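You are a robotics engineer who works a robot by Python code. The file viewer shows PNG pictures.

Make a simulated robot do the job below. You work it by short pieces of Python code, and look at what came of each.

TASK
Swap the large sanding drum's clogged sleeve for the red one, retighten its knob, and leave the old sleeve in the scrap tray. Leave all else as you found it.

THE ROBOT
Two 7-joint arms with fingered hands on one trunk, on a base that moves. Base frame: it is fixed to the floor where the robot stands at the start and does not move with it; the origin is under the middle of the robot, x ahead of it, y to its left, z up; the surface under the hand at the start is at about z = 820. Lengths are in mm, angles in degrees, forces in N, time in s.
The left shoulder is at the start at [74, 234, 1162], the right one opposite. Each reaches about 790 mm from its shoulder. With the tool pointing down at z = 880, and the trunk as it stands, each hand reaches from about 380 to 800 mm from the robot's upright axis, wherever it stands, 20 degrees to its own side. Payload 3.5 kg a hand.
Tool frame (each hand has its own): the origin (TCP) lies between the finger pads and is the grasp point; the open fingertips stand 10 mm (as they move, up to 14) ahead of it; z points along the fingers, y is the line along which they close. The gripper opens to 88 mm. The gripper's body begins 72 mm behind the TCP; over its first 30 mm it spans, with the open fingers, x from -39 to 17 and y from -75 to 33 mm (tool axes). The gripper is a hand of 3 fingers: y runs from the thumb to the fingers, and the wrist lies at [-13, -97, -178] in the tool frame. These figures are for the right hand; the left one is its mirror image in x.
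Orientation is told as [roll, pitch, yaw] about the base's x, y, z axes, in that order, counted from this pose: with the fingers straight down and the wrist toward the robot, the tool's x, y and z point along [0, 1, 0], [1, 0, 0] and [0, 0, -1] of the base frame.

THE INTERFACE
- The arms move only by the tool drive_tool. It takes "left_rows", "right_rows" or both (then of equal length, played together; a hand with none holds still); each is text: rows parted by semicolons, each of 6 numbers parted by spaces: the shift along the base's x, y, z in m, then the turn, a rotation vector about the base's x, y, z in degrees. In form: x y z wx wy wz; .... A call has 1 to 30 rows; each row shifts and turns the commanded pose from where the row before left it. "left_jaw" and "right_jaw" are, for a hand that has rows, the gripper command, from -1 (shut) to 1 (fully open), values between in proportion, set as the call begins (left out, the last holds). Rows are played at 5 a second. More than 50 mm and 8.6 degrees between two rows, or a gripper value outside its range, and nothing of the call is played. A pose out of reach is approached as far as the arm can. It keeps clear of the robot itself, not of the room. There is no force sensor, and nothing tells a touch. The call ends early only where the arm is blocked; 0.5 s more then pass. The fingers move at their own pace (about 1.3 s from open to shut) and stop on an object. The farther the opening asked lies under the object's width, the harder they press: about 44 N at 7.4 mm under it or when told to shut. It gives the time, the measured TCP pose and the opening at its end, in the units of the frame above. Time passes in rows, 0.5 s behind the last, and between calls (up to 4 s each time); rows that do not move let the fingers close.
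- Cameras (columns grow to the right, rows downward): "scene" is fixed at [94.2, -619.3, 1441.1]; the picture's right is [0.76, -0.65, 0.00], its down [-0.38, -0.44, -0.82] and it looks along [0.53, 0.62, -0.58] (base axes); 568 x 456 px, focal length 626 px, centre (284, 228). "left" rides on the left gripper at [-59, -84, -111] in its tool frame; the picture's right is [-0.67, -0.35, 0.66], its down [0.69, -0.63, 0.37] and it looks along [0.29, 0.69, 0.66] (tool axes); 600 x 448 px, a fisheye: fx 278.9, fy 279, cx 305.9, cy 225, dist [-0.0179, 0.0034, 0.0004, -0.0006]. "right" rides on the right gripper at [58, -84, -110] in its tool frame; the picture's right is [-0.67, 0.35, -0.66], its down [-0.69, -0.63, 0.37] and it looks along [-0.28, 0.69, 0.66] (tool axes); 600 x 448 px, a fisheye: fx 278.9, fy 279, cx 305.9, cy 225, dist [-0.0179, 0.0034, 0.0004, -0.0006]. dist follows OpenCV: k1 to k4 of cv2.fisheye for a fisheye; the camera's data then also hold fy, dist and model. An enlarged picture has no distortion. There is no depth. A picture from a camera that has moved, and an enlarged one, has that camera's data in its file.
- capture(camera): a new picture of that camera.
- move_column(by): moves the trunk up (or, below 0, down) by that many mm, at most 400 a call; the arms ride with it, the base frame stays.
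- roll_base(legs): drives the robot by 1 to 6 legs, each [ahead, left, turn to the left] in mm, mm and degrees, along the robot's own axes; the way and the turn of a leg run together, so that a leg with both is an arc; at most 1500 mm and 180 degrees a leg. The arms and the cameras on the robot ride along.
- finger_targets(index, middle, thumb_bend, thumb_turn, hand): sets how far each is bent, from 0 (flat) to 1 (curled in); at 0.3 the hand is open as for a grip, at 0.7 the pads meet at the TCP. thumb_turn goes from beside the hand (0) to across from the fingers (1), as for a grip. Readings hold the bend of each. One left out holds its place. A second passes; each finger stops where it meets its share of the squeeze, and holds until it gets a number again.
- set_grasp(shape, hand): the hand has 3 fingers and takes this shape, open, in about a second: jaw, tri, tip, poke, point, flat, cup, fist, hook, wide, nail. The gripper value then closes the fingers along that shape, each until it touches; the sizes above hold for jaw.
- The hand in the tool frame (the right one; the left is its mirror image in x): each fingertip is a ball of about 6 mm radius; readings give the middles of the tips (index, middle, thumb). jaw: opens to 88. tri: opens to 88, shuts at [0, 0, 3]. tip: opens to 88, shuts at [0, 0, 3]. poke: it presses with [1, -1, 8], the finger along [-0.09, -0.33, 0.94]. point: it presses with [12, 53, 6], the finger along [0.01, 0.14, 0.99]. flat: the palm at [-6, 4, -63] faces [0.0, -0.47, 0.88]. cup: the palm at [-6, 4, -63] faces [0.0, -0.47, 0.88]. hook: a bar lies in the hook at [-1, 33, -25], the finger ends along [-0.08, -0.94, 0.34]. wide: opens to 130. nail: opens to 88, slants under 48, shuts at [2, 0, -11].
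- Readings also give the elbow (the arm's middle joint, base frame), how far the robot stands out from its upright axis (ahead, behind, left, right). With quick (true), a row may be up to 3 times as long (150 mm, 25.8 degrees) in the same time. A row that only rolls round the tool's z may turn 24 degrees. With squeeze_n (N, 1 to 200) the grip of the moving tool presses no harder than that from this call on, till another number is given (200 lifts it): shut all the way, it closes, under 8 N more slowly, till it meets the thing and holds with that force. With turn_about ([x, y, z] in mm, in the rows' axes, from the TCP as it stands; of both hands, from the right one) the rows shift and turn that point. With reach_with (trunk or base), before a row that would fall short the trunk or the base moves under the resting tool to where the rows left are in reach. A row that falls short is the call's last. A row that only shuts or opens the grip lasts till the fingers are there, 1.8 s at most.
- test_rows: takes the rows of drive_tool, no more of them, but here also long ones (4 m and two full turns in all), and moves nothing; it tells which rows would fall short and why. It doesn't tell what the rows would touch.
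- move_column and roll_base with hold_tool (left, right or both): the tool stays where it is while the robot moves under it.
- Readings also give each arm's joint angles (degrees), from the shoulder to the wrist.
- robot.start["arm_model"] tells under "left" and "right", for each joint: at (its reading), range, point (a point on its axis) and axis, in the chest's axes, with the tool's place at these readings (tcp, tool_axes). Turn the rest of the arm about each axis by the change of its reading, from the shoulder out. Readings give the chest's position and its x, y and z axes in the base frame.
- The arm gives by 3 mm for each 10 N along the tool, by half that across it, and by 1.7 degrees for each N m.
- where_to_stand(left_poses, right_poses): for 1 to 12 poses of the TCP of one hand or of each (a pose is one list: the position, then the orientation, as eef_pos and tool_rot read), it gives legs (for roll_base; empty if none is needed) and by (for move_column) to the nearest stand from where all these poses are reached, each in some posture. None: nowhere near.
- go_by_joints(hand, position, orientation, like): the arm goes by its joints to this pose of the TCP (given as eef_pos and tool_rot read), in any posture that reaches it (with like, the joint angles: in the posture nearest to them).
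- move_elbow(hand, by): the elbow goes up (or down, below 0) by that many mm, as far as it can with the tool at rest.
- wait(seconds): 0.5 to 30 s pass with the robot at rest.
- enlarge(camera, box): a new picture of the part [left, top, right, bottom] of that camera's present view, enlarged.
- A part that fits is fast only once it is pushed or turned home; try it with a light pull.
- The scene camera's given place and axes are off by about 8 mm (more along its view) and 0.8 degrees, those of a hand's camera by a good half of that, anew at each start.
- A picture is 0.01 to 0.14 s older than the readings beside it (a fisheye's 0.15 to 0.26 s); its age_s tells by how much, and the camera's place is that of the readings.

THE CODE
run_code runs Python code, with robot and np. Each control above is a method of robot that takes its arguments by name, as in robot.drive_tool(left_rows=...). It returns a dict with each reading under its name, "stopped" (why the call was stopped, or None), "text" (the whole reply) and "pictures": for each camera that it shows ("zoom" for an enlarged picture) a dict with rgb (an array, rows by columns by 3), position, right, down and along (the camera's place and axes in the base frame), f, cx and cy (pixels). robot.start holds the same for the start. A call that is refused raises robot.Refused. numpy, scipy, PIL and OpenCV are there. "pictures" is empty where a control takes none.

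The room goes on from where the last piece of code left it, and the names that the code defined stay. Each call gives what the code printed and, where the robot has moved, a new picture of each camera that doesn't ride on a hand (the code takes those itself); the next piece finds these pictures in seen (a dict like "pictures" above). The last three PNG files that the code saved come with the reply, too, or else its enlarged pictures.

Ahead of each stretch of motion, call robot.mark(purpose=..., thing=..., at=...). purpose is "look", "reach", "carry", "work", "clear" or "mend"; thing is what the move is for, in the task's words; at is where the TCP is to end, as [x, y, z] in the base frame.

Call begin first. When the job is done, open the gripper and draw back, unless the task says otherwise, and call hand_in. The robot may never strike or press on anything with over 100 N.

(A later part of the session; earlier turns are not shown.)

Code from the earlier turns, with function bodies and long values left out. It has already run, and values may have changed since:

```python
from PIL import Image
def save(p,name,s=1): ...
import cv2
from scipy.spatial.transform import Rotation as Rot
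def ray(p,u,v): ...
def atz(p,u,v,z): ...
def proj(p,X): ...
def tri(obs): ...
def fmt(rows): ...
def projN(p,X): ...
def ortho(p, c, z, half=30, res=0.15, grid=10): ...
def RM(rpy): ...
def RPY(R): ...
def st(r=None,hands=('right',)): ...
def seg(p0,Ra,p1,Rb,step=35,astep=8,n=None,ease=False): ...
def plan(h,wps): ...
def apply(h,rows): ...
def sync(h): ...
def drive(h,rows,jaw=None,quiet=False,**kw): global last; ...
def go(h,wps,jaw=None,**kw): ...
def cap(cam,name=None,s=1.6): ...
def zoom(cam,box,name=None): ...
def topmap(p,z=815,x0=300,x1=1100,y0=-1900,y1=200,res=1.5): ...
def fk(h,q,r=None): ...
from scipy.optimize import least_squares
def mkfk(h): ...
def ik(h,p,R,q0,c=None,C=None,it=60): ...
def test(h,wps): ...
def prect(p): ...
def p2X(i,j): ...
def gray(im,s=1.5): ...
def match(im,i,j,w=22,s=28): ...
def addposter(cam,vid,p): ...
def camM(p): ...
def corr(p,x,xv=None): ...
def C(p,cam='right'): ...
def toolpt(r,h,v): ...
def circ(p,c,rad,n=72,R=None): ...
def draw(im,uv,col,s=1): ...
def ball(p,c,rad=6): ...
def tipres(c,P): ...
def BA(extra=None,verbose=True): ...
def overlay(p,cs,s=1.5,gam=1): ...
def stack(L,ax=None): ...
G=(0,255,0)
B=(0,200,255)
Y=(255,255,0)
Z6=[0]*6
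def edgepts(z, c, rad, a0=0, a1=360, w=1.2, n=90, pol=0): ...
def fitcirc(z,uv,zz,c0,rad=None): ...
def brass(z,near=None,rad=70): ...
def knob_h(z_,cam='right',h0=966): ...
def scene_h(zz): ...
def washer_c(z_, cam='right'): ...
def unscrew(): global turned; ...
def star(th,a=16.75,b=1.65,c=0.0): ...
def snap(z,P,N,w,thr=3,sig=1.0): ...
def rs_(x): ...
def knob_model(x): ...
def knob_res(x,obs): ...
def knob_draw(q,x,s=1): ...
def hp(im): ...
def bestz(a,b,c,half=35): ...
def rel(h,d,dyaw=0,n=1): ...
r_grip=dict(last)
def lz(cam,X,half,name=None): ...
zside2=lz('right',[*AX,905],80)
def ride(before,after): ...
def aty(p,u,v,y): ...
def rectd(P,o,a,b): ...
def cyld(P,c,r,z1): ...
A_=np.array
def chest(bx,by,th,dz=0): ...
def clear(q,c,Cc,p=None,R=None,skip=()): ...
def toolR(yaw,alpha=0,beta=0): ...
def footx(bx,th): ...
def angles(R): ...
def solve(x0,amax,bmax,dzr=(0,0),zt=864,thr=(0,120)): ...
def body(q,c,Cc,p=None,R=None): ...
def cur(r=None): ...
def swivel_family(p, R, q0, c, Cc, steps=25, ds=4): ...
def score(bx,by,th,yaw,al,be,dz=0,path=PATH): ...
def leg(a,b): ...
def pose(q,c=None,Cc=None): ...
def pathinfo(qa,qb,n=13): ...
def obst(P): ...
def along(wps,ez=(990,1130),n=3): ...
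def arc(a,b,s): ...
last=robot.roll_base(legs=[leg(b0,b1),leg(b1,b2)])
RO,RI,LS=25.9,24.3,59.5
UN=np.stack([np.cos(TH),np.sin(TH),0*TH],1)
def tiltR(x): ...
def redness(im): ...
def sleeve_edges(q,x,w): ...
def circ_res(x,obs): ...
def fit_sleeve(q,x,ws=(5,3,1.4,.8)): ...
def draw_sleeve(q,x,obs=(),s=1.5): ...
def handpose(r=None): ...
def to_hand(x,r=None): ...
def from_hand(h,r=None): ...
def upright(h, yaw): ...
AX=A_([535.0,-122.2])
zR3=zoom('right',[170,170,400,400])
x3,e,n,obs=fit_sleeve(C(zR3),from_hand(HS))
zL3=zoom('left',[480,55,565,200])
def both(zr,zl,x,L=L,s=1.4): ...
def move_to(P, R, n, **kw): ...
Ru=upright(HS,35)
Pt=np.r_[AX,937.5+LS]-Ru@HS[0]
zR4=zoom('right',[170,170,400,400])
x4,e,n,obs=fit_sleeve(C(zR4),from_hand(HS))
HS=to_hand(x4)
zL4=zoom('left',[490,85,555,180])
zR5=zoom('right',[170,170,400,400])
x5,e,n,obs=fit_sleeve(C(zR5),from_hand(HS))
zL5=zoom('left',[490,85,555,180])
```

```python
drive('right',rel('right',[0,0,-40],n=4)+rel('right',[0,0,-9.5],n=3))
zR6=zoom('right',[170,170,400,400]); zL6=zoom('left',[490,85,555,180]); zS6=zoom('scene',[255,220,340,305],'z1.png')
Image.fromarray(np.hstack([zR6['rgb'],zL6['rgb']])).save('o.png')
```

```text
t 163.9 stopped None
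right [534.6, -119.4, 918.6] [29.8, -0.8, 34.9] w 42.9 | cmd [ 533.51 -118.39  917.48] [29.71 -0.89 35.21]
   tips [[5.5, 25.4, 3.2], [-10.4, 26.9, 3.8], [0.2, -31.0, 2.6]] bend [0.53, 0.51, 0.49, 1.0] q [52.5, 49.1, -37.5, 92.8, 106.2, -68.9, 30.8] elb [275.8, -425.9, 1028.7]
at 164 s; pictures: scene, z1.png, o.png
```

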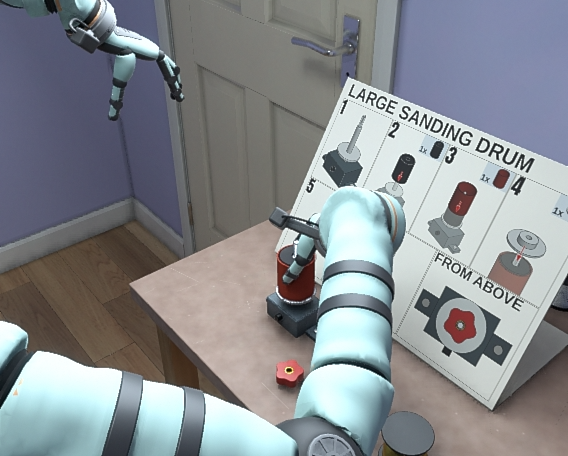

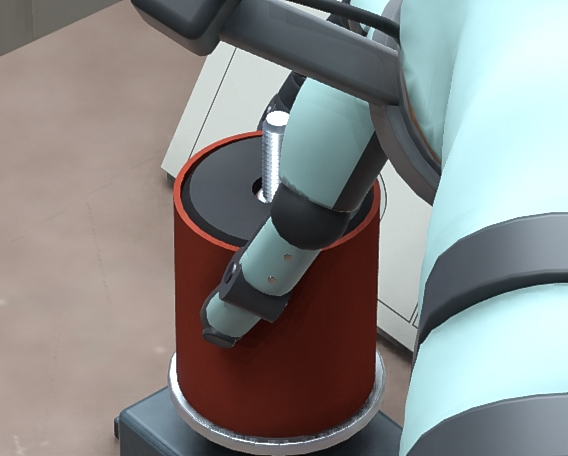

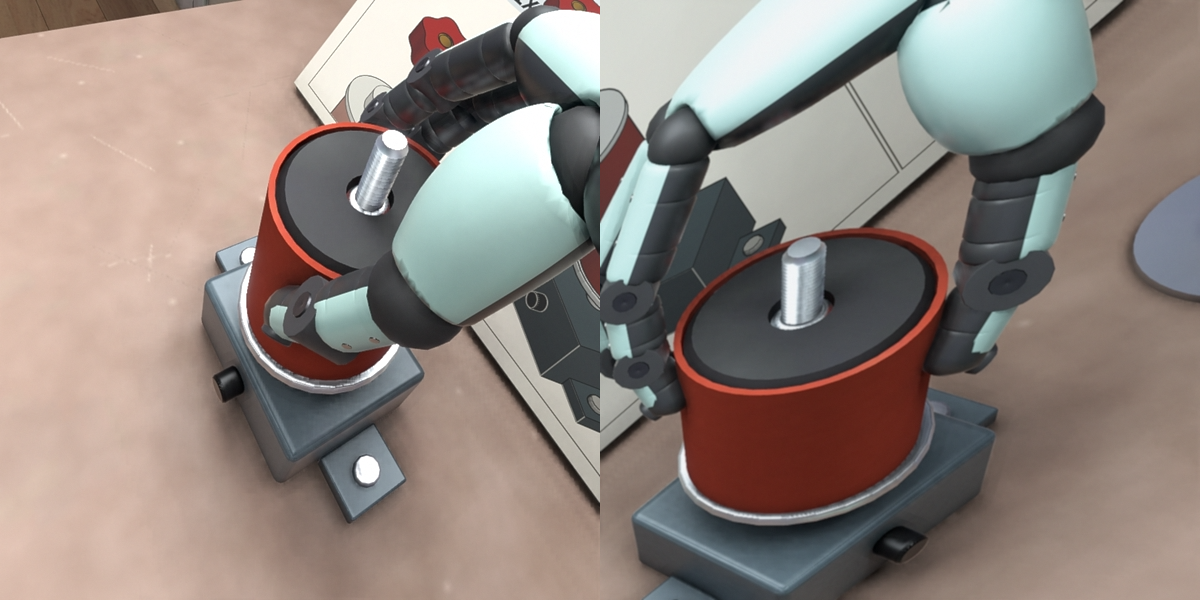

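```python
drive('right',rel('right',[0,0,-2],n=1),quiet=True)
robot.mark(purpose='clear',thing='red sleeve',at=[535,-135,985])
drive('right',[Z6]+rel('right',[3,-5,30],n=2),jaw=0.65,quiet=True)
robot.mark(purpose='reach',thing='washer',at=[515,-257,833])
sync('right')
go('right',[([537,-140,982],toolR(35,24),dict(n=2)),([524,-225,965],toolR(35,8),dict(n=3))],quiet=True)
go('right',[([515,-257,900],toolR(35,0),dict(n=3)),([515,-257,858],None,dict(n=2))],jaw=-0.25)
zS7=zoom('scene',[255,220,340,305],'z1.png')
def fit_washer(q,c,ws=(3,1.2,.7),R=28.4):
    # c: centre of the disc's top face; level
    az=np.degrees(np.arctan2(*(q['position'][:2]-c[:2])[::-1])); zt=c[2]
    for w in ws:
        A=edgepts(q,c,R,az+70,az+290,w=w,n=70); Bn=edgepts(q,c-[0,0,3],R,az-60,az+60,w=min(w,1.2),n=40)
        P=np.array([atz(q,u,v,zt)[:2] for u,v in A]+[atz(q,u,v,zt-3)[:2] for u,v in Bn])
        s=least_squares(lambda x:np.linalg.norm(P-x[:2],axis=1)-x[2],[*c[:2],R],loss='cauchy',f_scale=.15); c=np.r_[s.x[:2],zt]
    return s.x,np.median(np.abs(s.fun)),len(P)
zW=zoom('right',[200,200,350,350]); xw=fit_washer(C(zW),A_([515,-257,823.])); print(xw)
Image.fromarray(overlay(C(zW),stack([(823,28.4,Y),(820,28.4,Y),(832.3,13.7,B),(832.3,4.5,G)],xw[0]))).save('z2.png')
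```

```text
t 169.5 stopped None
right [514.6, -258.4, 859.3] [0.2, 0.1, 35.3] w 32.1 | cmd [ 515. -257.  858.] [ 0.  0. 35.]
   tips [[5.6, 21.1, 4.6], [-8.2, 21.6, 3.3], [1.0, -21.9, 2.1]] bend [0.56, 0.55, 0.55, 1.0] q [38.9, 63.8, -35.5, 106.1, 82.7, -64.6, 24.1] elb [205.5, -490.9, 1041.8]
(array([ 514.56, -255.06,   28.4 ]), np.float64(0.04440177035406734), 73)
at 169 s; pictures: scene, z1.png, z2.png
```

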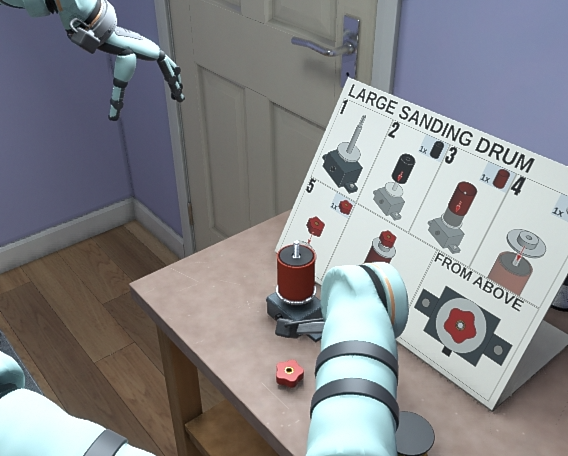

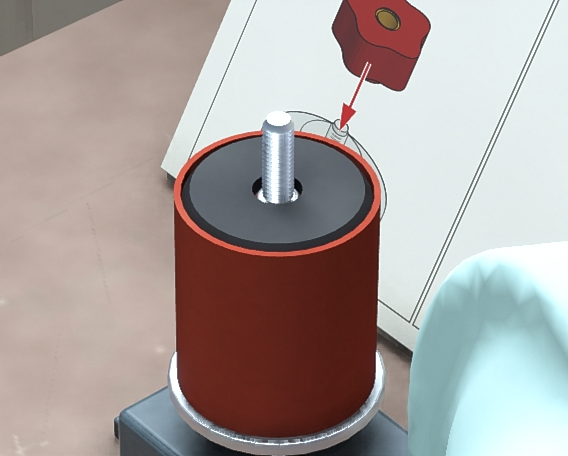

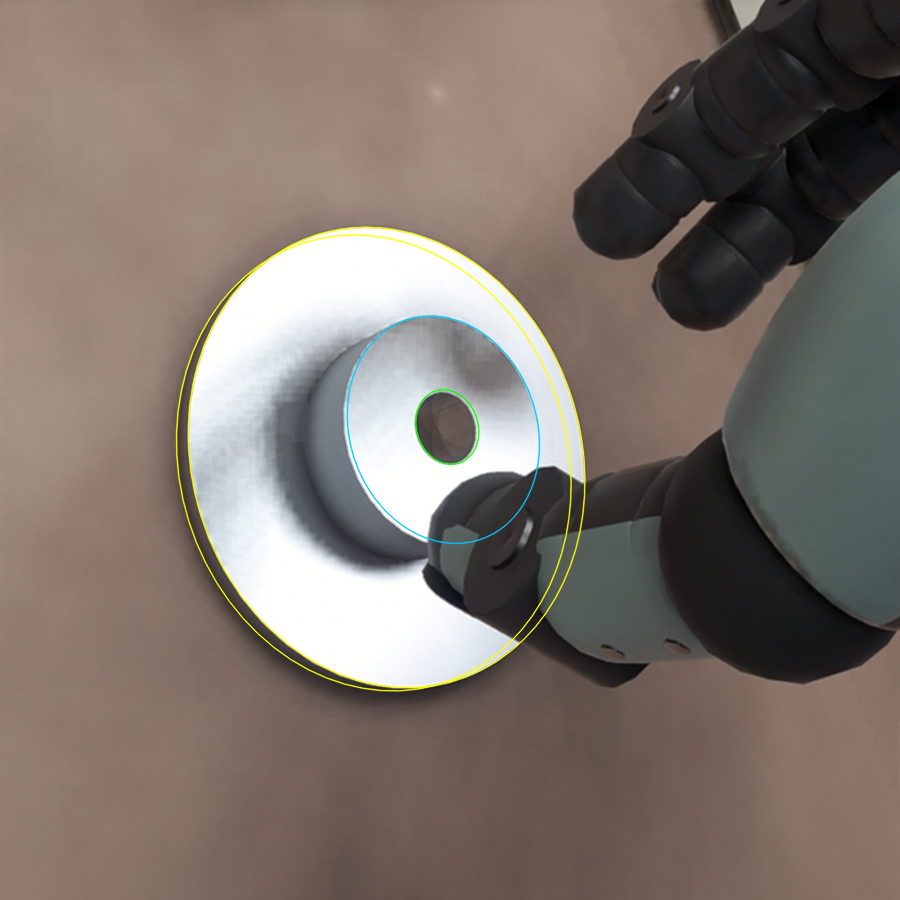

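```python
zs3=lz('right',[*AX,905],80); zl7=zoom('left',[490,95,550,175])
Image.fromarray(np.hstack([zside2['rgb'],zs3['rgb'],zl7['rgb']])).save('o.png')
# in-hand pose of the washer at the first grip, for reference
print(r_grip['right_eef_pos'],r_grip['right_fingertips'])
```

```text
[533.7, -122.2, 946.3] [[5.9, 16.3, 2.7], [-10.4, 15.8, 2.2], [0.1, -17.2, 2.0]]
at 169 s; pictures: o.png
```

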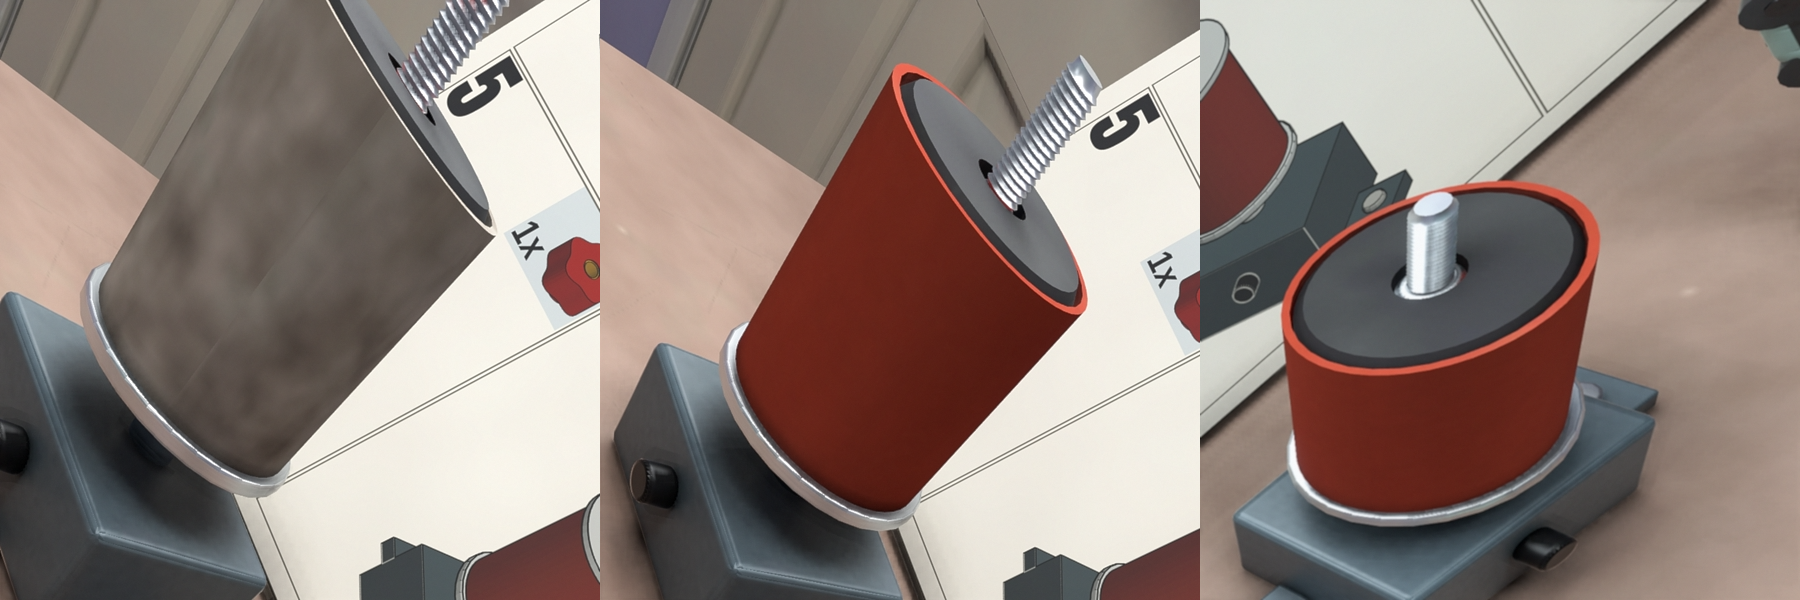

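```python
drive('right',rel('right',[-0.7,4.2,-15],n=2)+rel('right',[0,0,-11.5],n=2),jaw=-0.17)
zA=zoom('right',[220,190,370,340]); print(fit_washer(C(zA),A_([514.5,-255,823.])))
drive('right',[Z6,Z6],jaw=-1,squeeze_n=12); r_w=dict(last)
zB=zoom('right',[220,190,370,340]); print(fit_washer(C(zB),A_([514.5,-255,823.])))
Image.fromarray(np.hstack([zA['rgb'],zB['rgb']])).save('o.png')
```

```text
t 170.7 stopped None
right [515.3, -251.9, 833.0] [0.2, 0.1, 35.3] w 36.3 | cmd [ 514.3 -252.8  831.5] [ 0.  0. 35.]
   tips [[5.1, 24.0, 3.1], [-8.8, 24.1, 2.8], [0.0, -25.4, 1.6]] bend [0.54, 0.53, 0.54, 1.0] q [37.4, 61.1, -36.7, 104.1, 78.9, -62.3, 22.7] elb [204.6, -480.3, 1025.6]
(array([ 513.94, -255.49,   28.06]), np.float64(0.06586217743923939), 73)
t 172.2 stopped None
right [515.3, -251.9, 833.2] [0.2, 0.1, 35.2] w 19.6 | cmd [ 514.3 -252.8  831.5] [ 0.  0. 35.]
   tips [[5.2, 10.8, 3.3], [-10.5, 14.0, 2.8], [0.0, -21.3, 2.3]] bend [0.65, 0.63, 0.58, 1.0] q [37.4, 61.1, -36.7, 104.1, 78.9, -62.3, 22.8] elb [204.6, -480.3, 1025.6]
(array([ 514.75, -256.61,   28.35]), np.float64(0.051597505638504515), 63)
at 172 s; pictures: scene, o.png
```

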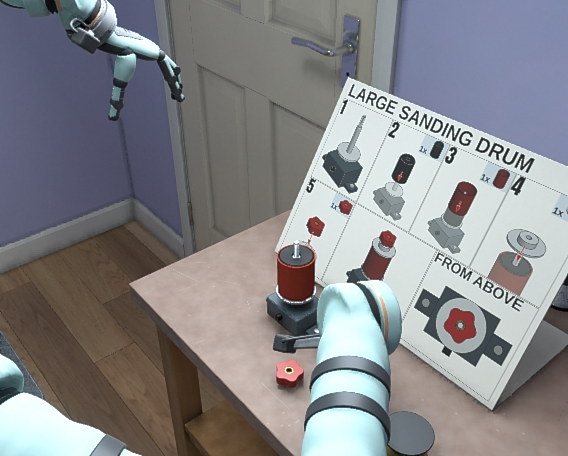

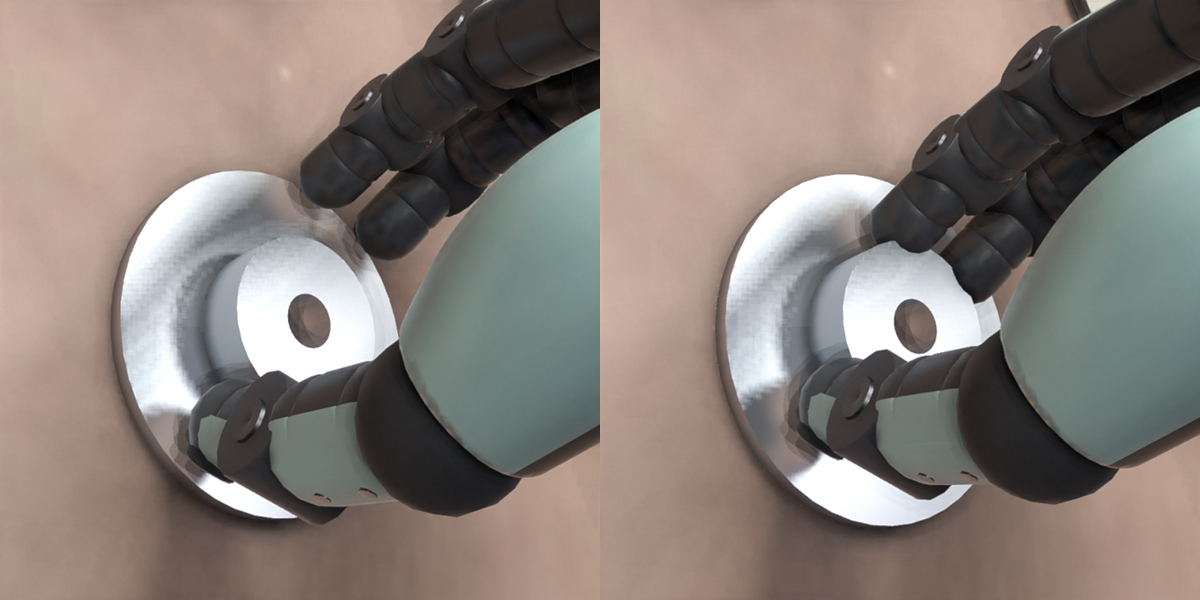

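```python
xw0=A_([514.75,-256.6,823,0,0]); HW=to_hand(xw0,r_w); print(HW)
AX=A_([535.0,-121.8])
robot.mark(purpose='carry',thing='washer',at=[536,-119,947])
Rv=RM([0,0,35]); Pt=np.r_[AX,971]-Rv@HW[0]; print(Pt); sync('right')
go('right',[([515,-252,850],None,dict(n=2)),([520,-228,955],None,dict(n=4)),(Pt+[-6,-50,5],Rv,dict(n=2)),(Pt,None,dict(n=3))])
zA=zoom('right',[190,190,370,370]); zB=zoom('left',[490,85,555,180]); zC=zoom('scene',[255,205,340,290],'z1.png')
def washer_edges(q,x,w):
    R=tiltR(x); out=[]; toc=R.T@(q['position']-x[:3]); toc=toc[:2]/np.linalg.norm(toc[:2]); cs=UN[:,:2]@toc
    g=cv2.GaussianBlur(cv2.cvtColor(q['rgb'],cv2.COLOR_RGB2GRAY).astype(np.float32),(0,0),1.2)
    for rad,dz,sel,ww in ((28.4,0,cs<.2,w),(28.4,-3,cs>.5,min(w,1)),(4.3,9.3,cs<2,min(w,1.5)),(13.8,9.3,cs>0,min(w,1.5))):
        N=UN[sel]@R.T; uv,ix=snap(q,x[:3]+R@[0,0,dz]+N*rad,N,ww,thr=5)
        if len(uv): out.append((q,uv,rad,dz))
    return out
def fit_w(qs,x,ws=(2,1,.6)):
    for w in ws:
        obs=sum([washer_edges(q,x,w) for q in qs],[]); s=least_squares(circ_res,x,args=(obs,),loss='cauchy',f_scale=max(.08,w/8)); x=s.x
    return x,np.median(abs(s.fun)),[len(o[1]) for o in obs],obs
def draw_w(q,x,s=1.4,L=()):
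    im=overlay(q,stack(L),s); R=tiltR(x)
    for rad,dz in ((28.4,0),(28.4,-3),(4.3,9.3),(13.8,9.3)): draw(im,circ(q,x[:3]+R@[0,0,dz],rad,R=R),G,s)
    return im
xa,e,n,_=fit_w([C(zA)],from_hand(HW)); print(xa,e,n,to_hand(xa)); xb,e,n,_=fit_w([C(zB,'left')],xa); print(xb,e,n)
L=[(956,3,B),(933.7,25.9,Y),(874,28.4,Y)]
Image.fromarray(np.hstack([draw_w(C(zA),xa,L=L),draw_w(C(zB,'left'),xa,L=L)])).save('o.png')
```

```text
(array([-3.56, -3.14, 10.19]), array([ 0., -0., -1.]))
[ 535.53 -117.08  981.19]
t 175.5 stopped None
right [534.1, -117.0, 979.1] [-0.4, -0.2, 35.2] w 18.8 | cmd [ 535.53 -117.08  981.19] [ 0.  0. 35.]
   tips [[5.2, 10.8, 3.3], [-10.5, 14.0, 2.8], [-0.7, -19.6, 2.3]] bend [0.66, 0.63, 0.57, 1.0] q [66.1, 52.0, -44.8, 108.3, 86.9, -86.3, 53.4] elb [305.6, -417.2, 1087.5]
[ 534.96 -120.68  966.89   -0.45    1.57] 0.07273947698152394 [15, 29, 82, 26] (array([-3.42, -1.46, 12.23]), array([-0.02,  0.03, -1.  ]))
[ 534.96 -122.46  967.79    0.02    1.59] 0.07228956021510147 [11, 24, 90, 21]
at 176 s; pictures: scene, z1.png, o.png
```

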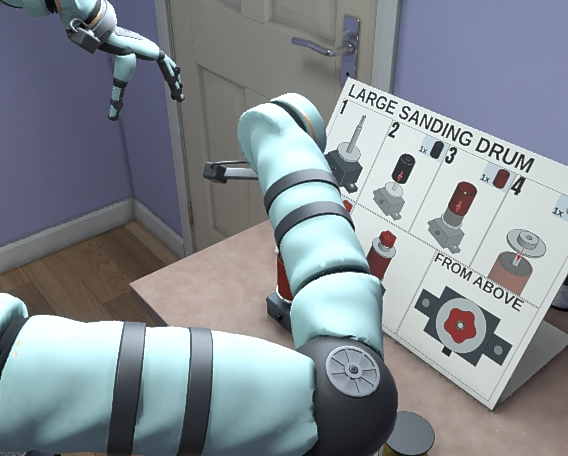

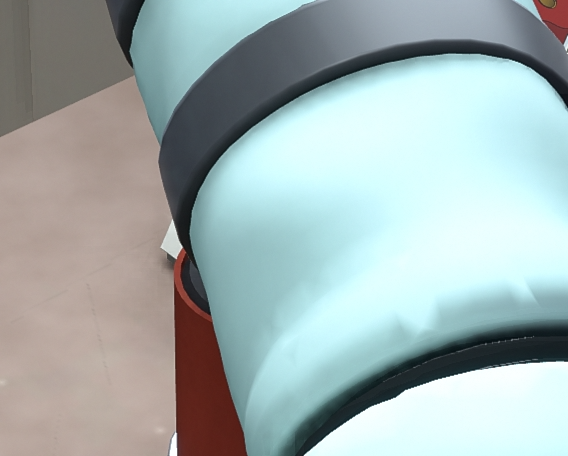

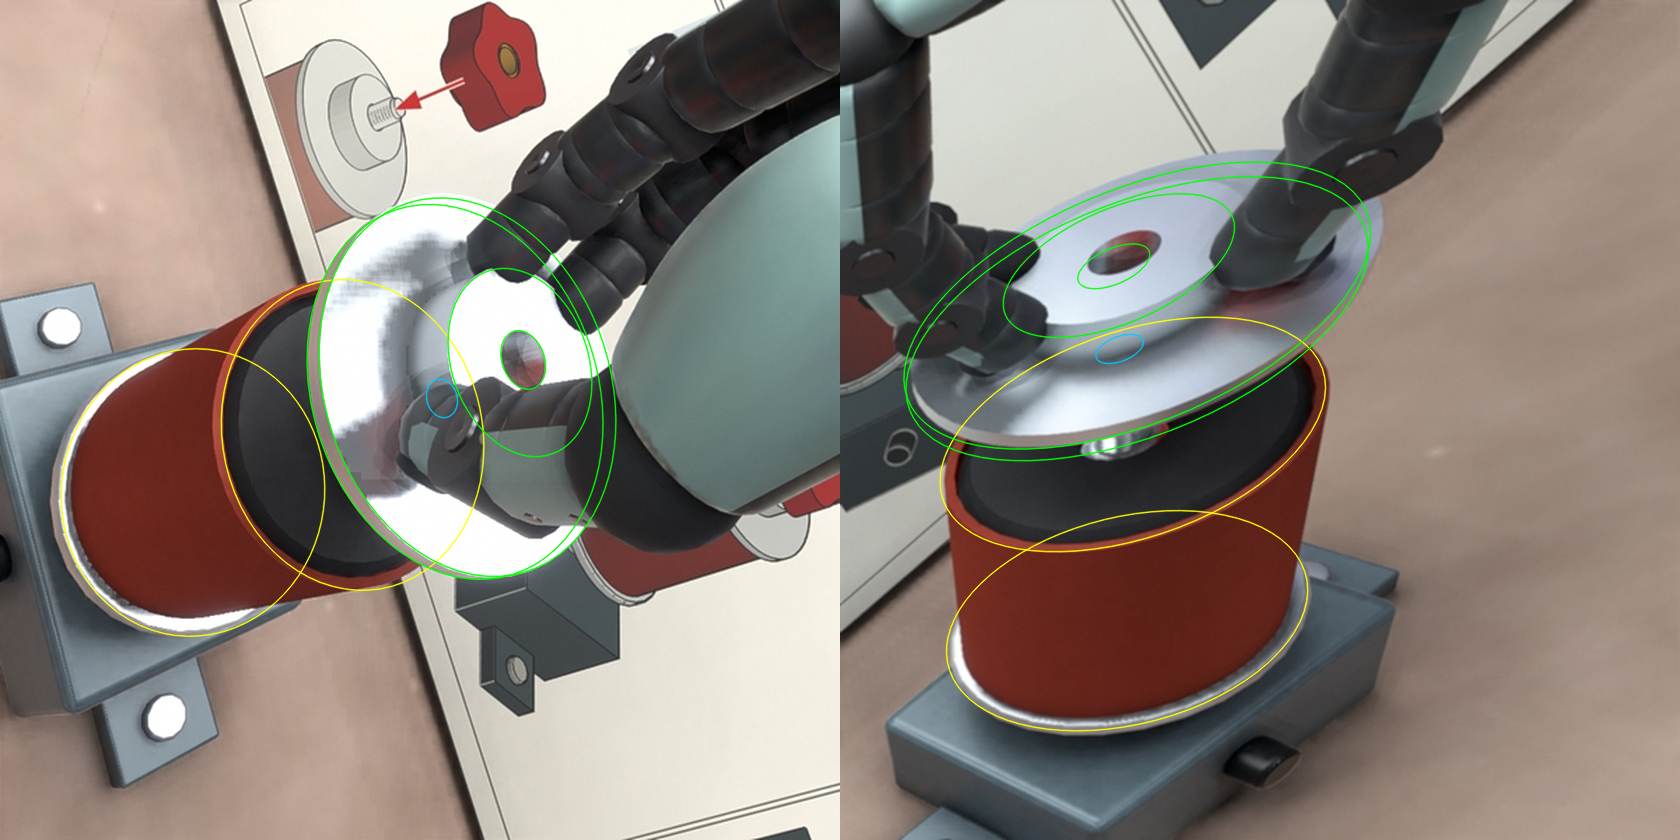

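```python
def lat(q,P):
    # sideways offset (mm, + to the camera's left) of P from the line camera -> AX
    d=AX-q['position'][:2]; L=np.linalg.norm(d); d=d/L; v=A_(P[:2])-q['position'][:2]; return (v@[-d[1],d[0]])*L/(v@d),A_([-d[1],d[0]])
def rimfit(q,z=933.7,near=(-100,100),ws=(2.2,1,.6)):
    # inner and outer edge of the sleeve's top rim, from the brighter red band
    c=np.r_[AX,z]; az=np.degrees(np.arctan2(*(q['position'][:2]-AX)[::-1])); red=redness(q['rgb']); f=cv2.GaussianBlur(q['rgb'].astype(np.float32),(0,0),1)
    for w in ws:
        uv=edgepts(q,c,RI,az+near[0],az+near[1],w=w,n=80); P=[]
        for u,v in uv:
            X=atz(q,u,v,z); n=X-c; n/=np.linalg.norm(n); a=proj(q,X+n*.7).astype(int); b=proj(q,X-n*.9).astype(int)
            if red[a[1],a[0]]>.2 and red[b[1],b[0]]<.2 and f[b[1],b[0]].sum()<200: P.append(X[:2])
        P=A_(P); s=least_squares(lambda x:np.r_[np.linalg.norm(P-x[:2],axis=1)-x[2],(x[2]-RI)*.5],[*c[:2],RI],loss='cauchy',f_scale=.1); c=np.r_[s.x[:2],z]
    return s.x,len(P),np.median(abs(s.fun))
def studfit(q,z=945):
    # the stud's two sides, scanned across at several heights
    d=AX-q['position'][:2]; d/=np.linalg.norm(d); n=A_([-d[1],d[0],0]); out=[]
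    for zz in z if np.ndim(z) else [z]:
        c=np.r_[AX,zz]; uv,ix=snap(q,A_([c+4*n,c-4*n]),A_([n,-n]),2.2)
        if len(uv)==2:
            out.append(np.mean([lat(q,q['position']+ray(q,u,v)*100)[0] for u,v in uv]))
    return np.median(out),np.std(out)
A=[];b=[]
for q,zr_ in ((C(zl7,'left'),np.arange(940,953,1.)),(C(zS7,'scene'),np.arange(938,946,.7)),(C(zs3),np.arange(940,953,.4)),(C(zR6),np.arange(938,946,.7))):
    r_=rimfit(q,near=(-180,180)); l,n=lat(q,r_[0]); s=studfit(q,zr_); print(r_,'rim',round(l,2),'stud',s,n); A.append(n); b.append(s[0]-l)
OFF=np.linalg.lstsq(A_(A[:3]),A_(b[:3]),rcond=None)[0]; print('stud - sleeve',OFF,A_(A)@OFF-b)
def offset(pairs):
    A=[];b=[]
    for q,Pc in pairs:
        r_=rimfit(q); l,n=lat(q,r_[0][:2]+OFF); m,_=lat(q,Pc); print('  rim',r_,'axis',round(l,2),'part',round(m,2),n); A.append(n); b.append(m-l)
    return np.linalg.lstsq(A_(A),A_(b),rcond=None)[0]
bot=lambda x:x[:3]-3*tiltR(x)[:,2]
d=offset([(C(zA),bot(xa)),(C(zB,'left'),bot(xb))]); print('washer - stud',d)
```

```text
(array([ 535.23, -121.25,   24.11]), 52, np.float64(0.05337783908392879)) rim 0.54 stud (np.float64(0.9899999999998799), np.float64(0.24835732513204622)) [0.75 0.66]
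(array([ 536.13, -121.02,   24.23]), 61, np.float64(0.054238841919280745)) rim -0.32 stud (np.float64(-1.0449999999995874), np.float64(0.24834731504266336)) [-0.75  0.67]
(array([ 533.33, -123.53,   23.89]), 33, np.float64(0.07251827193284655)) rim 0.04 stud (np.float64(-0.16500000000002268), np.float64(0.5464425416300909)) [-0.73  0.68]
(array([ 534.23, -120.94,   24.05]), 32, np.float64(0.03672668524951561)) rim 1.15 stud (np.float64(0.3024999999999797), np.float64(0.2745412840843231)) [-0.59  0.81]
stud - sleeve [ 0.62 -0.01] [ 0.01  0.25 -0.25  0.47]
  rim (array([ 533.39, -121.19,   23.94]), 74, np.float64(0.04642411822359094)) axis 0.59 part 1.09 [0.02 1.  ]
  rim (array([ 534.29, -121.95,   24.15]), 78, np.float64(0.05731126104921458)) axis -0.17 part -0.53 [0.75 0.66]
washer - stud [-0.93  0.52]
at 176 s; pictures: none, as the robot has not moved
```

```python
def nudge(dv,rv=(0,0,0),about=None,n=1):
    # shift a held point by dv and turn about it
    p,_=handpose(); d=A_(dv,float)
    if about is not None: d=d+(Rot.from_rotvec(rv,degrees=True).apply(p-about)-(p-about))
    return [list(d/n/1000)+list(A_(rv)/n)]*n
HW=to_hand(xa)
robot.mark(purpose='work',thing='washer',at=[536,-118,949])
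drive('right',nudge([0.9,-0.5,-6],[0.2,-1.5,0],bot(xa),n=2))
zA=zoom('right',[190,190,370,370]); zB=zoom('left',[490,85,555,180])
xa,e,n,_=fit_w([C(zA)],from_hand(HW)); print(xa,e,n,to_hand(xa)); xb,e,n,_=fit_w([C(zB,'left')],xa); print(xb,e,n)
d=offset([(C(zA),bot(xa)),(C(zB,'left'),bot(xb))]); print('washer - stud',d)
Image.fromarray(np.hstack([draw_w(C(zA),xa,L=L),draw_w(C(zB,'left'),xb,L=L)])).save('o.png')
```

```text
t 176.4 stopped None
right [534.4, -118.4, 973.0] [-0.9, -1.5, 35.2] w 18.8 | cmd [ 536.03 -117.64  975.18] [-0.7  -1.34 35.01]
   tips [[5.2, 10.8, 3.3], [-10.5, 14.0, 2.8], [-0.7, -19.6, 2.3]] bend [0.66, 0.63, 0.57, 1.0] q [64.6, 52.1, -44.6, 109.1, 84.3, -84.9, 52.9] elb [303.6, -418.5, 1082.5]
[ 536.04 -122.71  960.96   -0.25    0.31] 0.07188125570704518 [18, 29, 87, 26] (array([-4.28, -1.46, 12.08]), array([-0.02,  0.03, -1.  ]))
[ 535.56 -123.28  961.91    0.32   -0.12] 0.07080484674426923 [10, 29, 90, 16]
  rim (array([ 533.84, -122.17,   23.97]), 67, np.float64(0.04477384765715264)) axis -0.38 part -0.92 [-0.01  1.  ]
  rim (array([ 534.25, -122.06,   24.13]), 76, np.float64(0.0478920543562964)) axis -0.27 part -0.54 [0.75 0.66]
washer - stud [ 0.12 -0.54]
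at 176 s; pictures: scene, o.png
```

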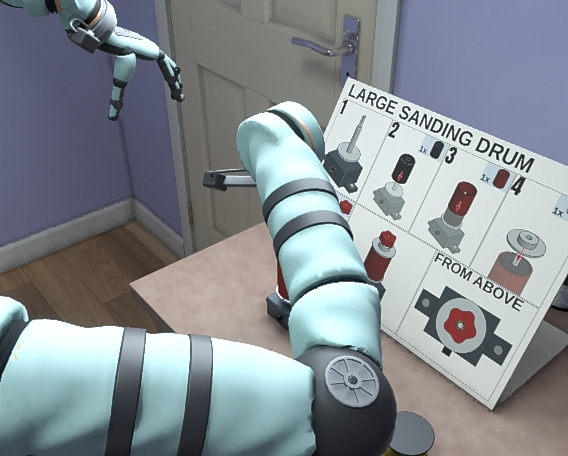

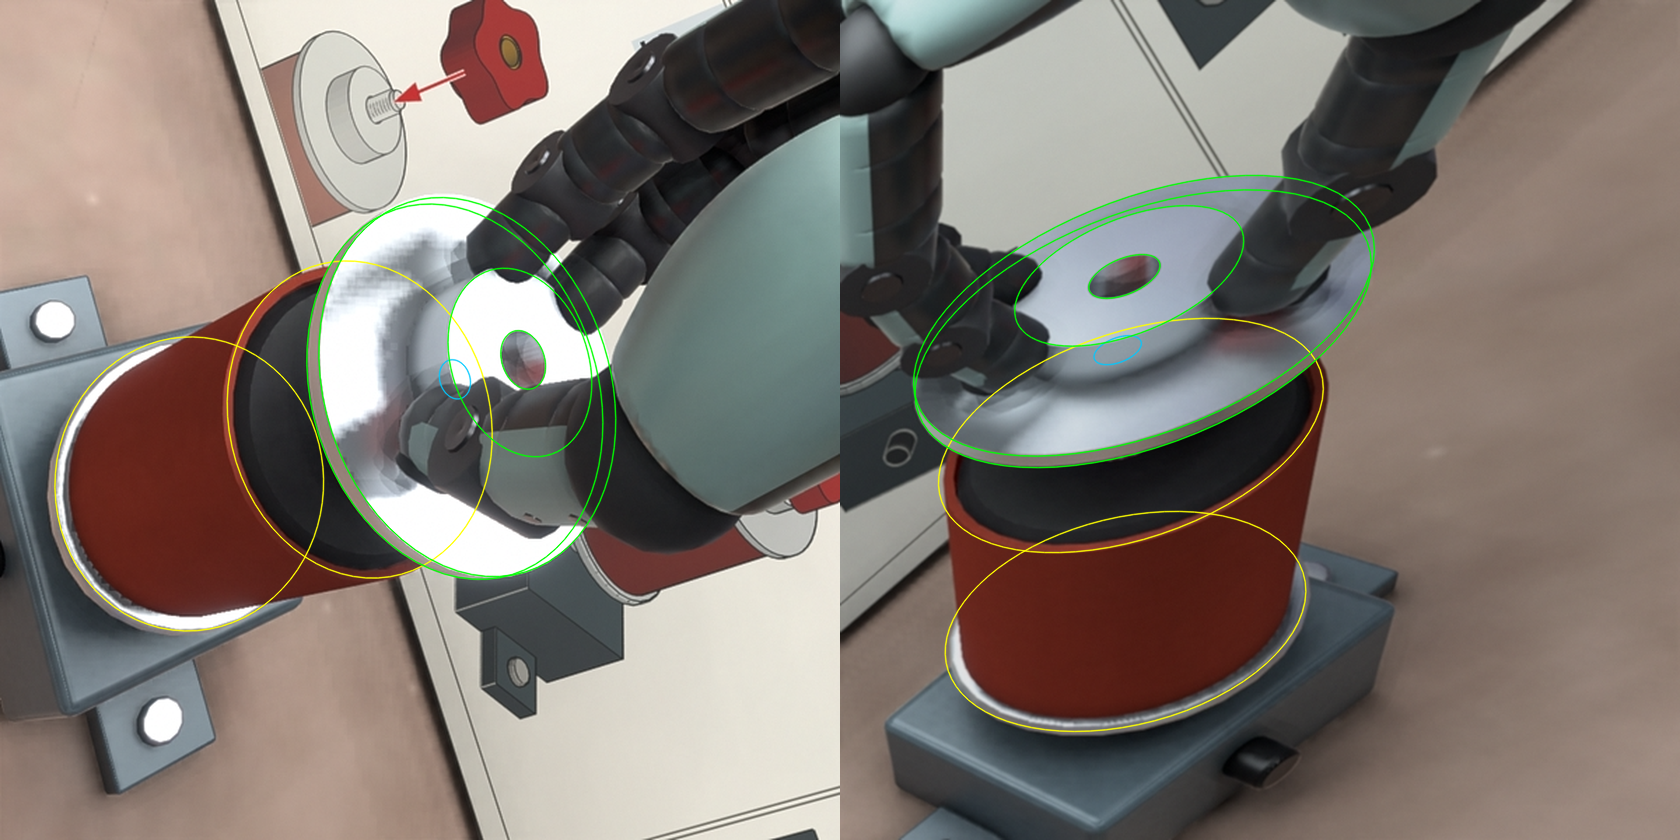

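```python
drive('right',nudge([0,0.4,-7],n=3))
zA=zoom('right',[190,190,370,370]); zB=zoom('left',[490,85,555,180])
xa,e,n,_=fit_w([C(zA)],from_hand(HW)); print(xa,e,n,to_hand(xa)); xb,e,n,_=fit_w([C(zB,'left')],xa); print(xb,e,n)
Image.fromarray(np.hstack([draw_w(C(zA),xa),draw_w(C(zB,'left'),xb)])).save('o.png')
```

```text
t 177.4 stopped None
right [535.8, -117.3, 968.2] [-0.8, -1.4, 35.2] w 18.8 | cmd [ 536.03 -117.24  968.18] [-0.7  -1.34 35.01]
   tips [[5.2, 10.8, 3.3], [-10.5, 14.0, 2.8], [-0.7, -19.6, 2.3]] bend [0.66, 0.63, 0.57, 1.0] q [64.2, 51.7, -44.8, 108.6, 83.6, -84.4, 52.5] elb [306.2, -419.7, 1081.3]
[ 536.67 -120.09  955.75    0.25    0.15] 0.07023071542840409 [20, 27, 86, 26] (array([-2.61, -1.2 , 12.46]), array([-0.02,  0.02, -1.  ]))
[ 539.9  -122.18  951.09    0.58   -2.29] 0.11447001951593094 [7, 4, 4, 8]
at 177 s; pictures: scene, o.png
```

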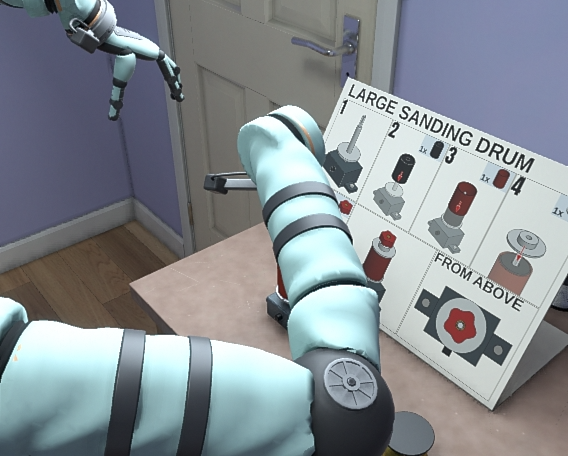

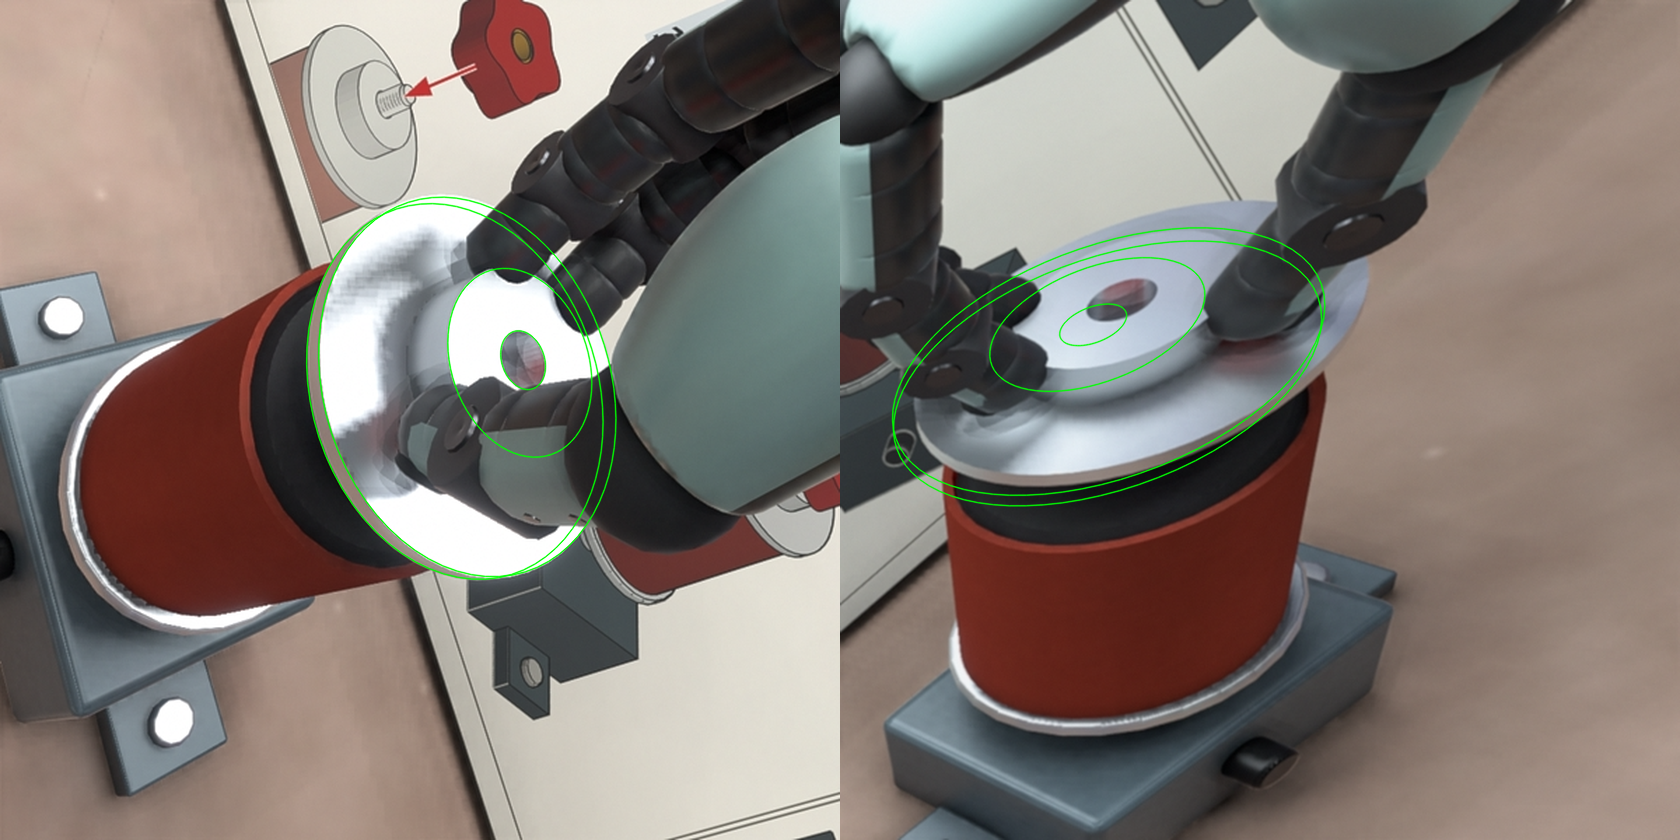

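```python
xb,e,n,_=fit_w([C(zB,'left')],A_([535.5,-122.9,955,0,0])); print(xb,e,n)
if xb[2]<956.6 and e<.1:
    drive('right',nudge([0,0,-10],n=2)+nudge([0,0,-(xb[2]-937-10)-.3],n=2))
    zA=zoom('right',[190,190,370,370]); zB=zoom('left',[490,85,555,180])
    xb,e,n,_=fit_w([C(zB,'left')],A_([535.2,-122.4,937.3,0,0])); print(xb,e,n)
Image.fromarray(np.hstack([overlay(C(zA),[],1.4),draw_w(C(zB,'left'),xb)])).save('o.png')
```

```text
[ 535.73 -123.39  956.65   -0.16   -0.01] 0.07746672342741867 [10, 29, 90, 20]
at 177 s; pictures: o.png
```

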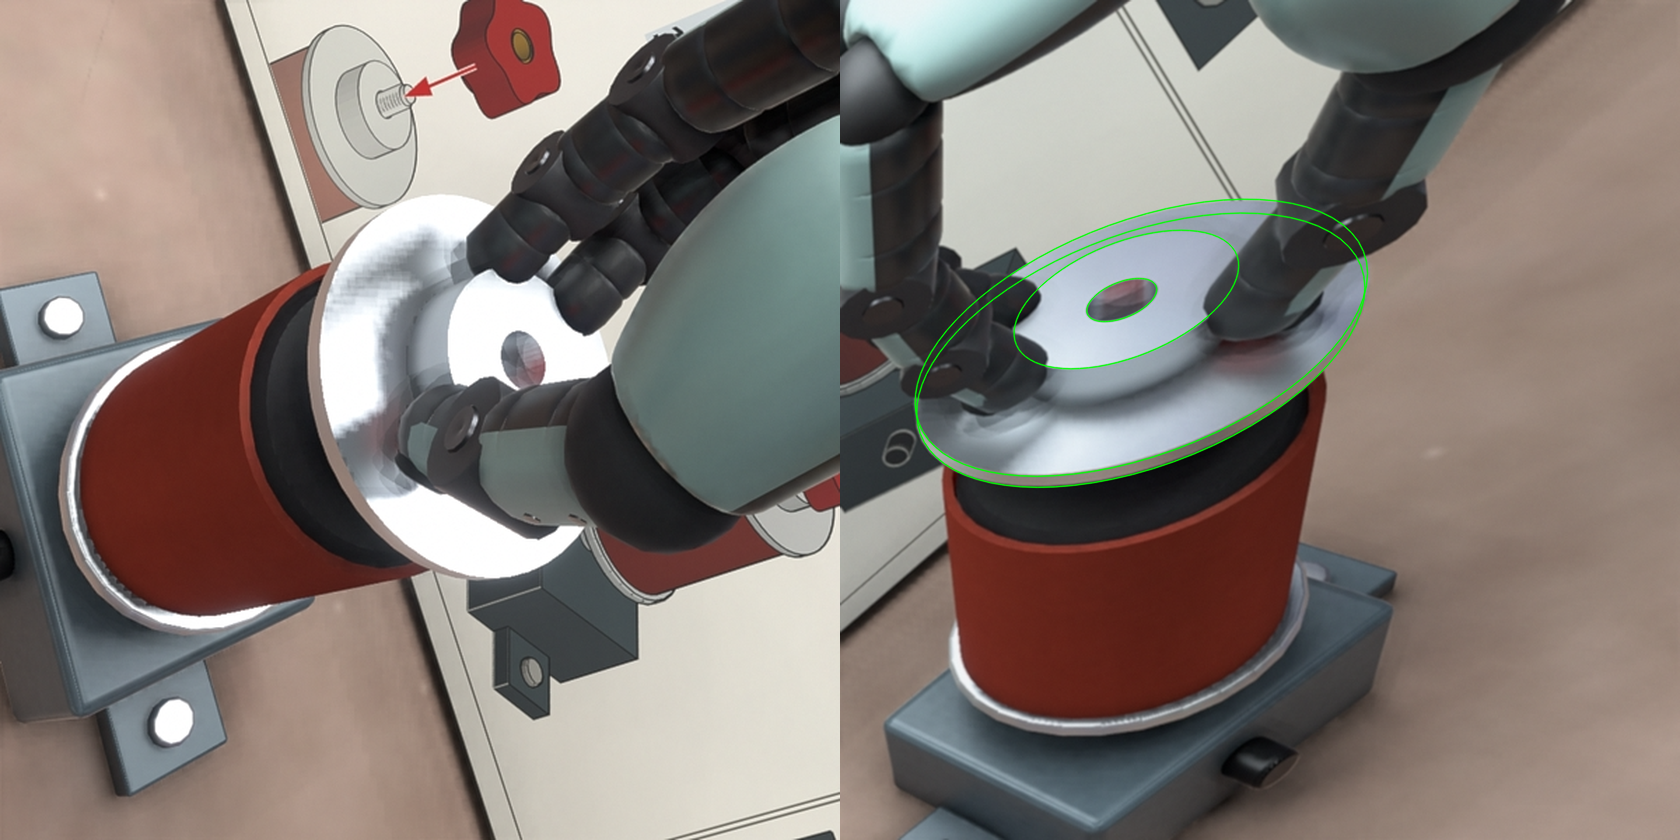

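```python
def axis_height(q,Pc):
    r_=rimfit(q); a=r_[0][:2]+OFF; d=A_(Pc)-q['position']; t=((a-q['position'][:2])@d[:2])/(d[:2]@d[:2]); return q['position'][2]+t*d[2]
d=offset([(C(zA),bot(xa)),(C(zB,'left'),bot(xb))]); print('washer - stud',d,'underside',axis_height(C(zA),bot(xa)),axis_height(C(zB,'left'),bot(xb)))
q=C(zl7,'left'); print('stud tip',axis_height(q,atz(q,233,204,956)))
q=C(zS7,'scene'); print('stud tip',axis_height(q,atz(q,279,119,956)))
zH=zoom('right',[280,245,325,290]); zH2=zoom('left',[508,105,535,132])
Image.fromarray(np.hstack([zH['rgb'],zH2['rgb']])).save('o.png')
```

```text
rim (array([ 534.19, -119.79,   23.92]), 57, np.float64(0.04156725876001843)) axis 2.0 part 1.72 [0.01 1.  ]
  rim (array([ 534.28, -121.92,   24.11]), 70, np.float64(0.058538808685902666)) axis -0.16 part -0.5 [0.75 0.66]
washer - stud [-0.22 -0.27] underside 954.8505001950599 955.3908867619291
stud tip 956.3228286163584
stud tip 955.9258696055974
at 177 s; pictures: o.png
```

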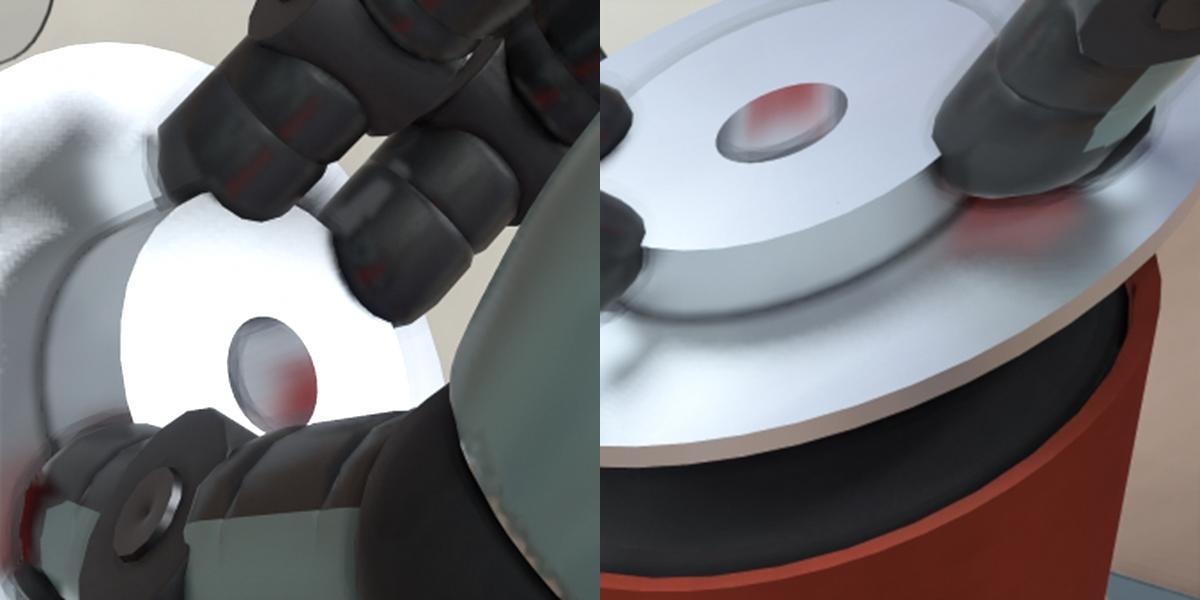

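```python
drive('right',nudge([0.2,0.3,-3],n=2))
zA=zoom('right',[190,190,370,370]); zB=zoom('left',[490,85,555,180])
xa,e,n,_=fit_w([C(zA)],from_hand(HW)); print(xa,e,n,to_hand(xa)); xb,e,n,_=fit_w([C(zB,'left')],xb-[0,0,2,0,0]); print(xb,e,n)
d=offset([(C(zA),bot(xa)),(C(zB,'left'),bot(xb))]); print('washer - stud',d,'underside',axis_height(C(zA),bot(xa)),axis_height(C(zB,'left'),bot(xb)))
Image.fromarray(np.hstack([draw_w(C(zA),xa),draw_w(C(zB,'left'),xb)])).save('o.png')
```

```text
t 178.0 stopped None
right [535.9, -118.1, 964.9] [-0.9, -1.4, 35.2] w 18.8 | cmd [ 536.23 -116.94  965.18] [-0.7  -1.34 35.01]
   tips [[5.2, 10.8, 3.3], [-10.0, 12.0, 2.8], [-0.7, -19.6, 2.3]] bend [0.66, 0.63, 0.56, 1.0] q [63.8, 51.6, -44.9, 108.5, 83.1, -84.0, 52.2] elb [298.6, -419.3, 1075.1]
[ 537.01 -120.31  953.46    1.03    1.08] 0.08757660842400616 [13, 28, 85, 26] (array([-2.27, -0.65, 11.46]), array([-0.04,  0.03, -1.  ]))
[ 536.34 -122.43  953.44    2.06    0.67] 0.07202658431201492 [6, 30, 75, 13]
  rim (array([ 534.86, -119.75,   23.98]), 58, np.float64(0.04468259636058036)) axis 2.04 part 1.54 [0.01 1.  ]
  rim (array([ 534.64, -120.7 ,   24.15]), 68, np.float64(0.04974688057705734)) axis 0.91 part 0.63 [0.75 0.66]
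washer - stud [ 0.06 -0.5 ] underside 952.1243550754244 952.4768629608378
at 178 s; pictures: scene, o.png
```

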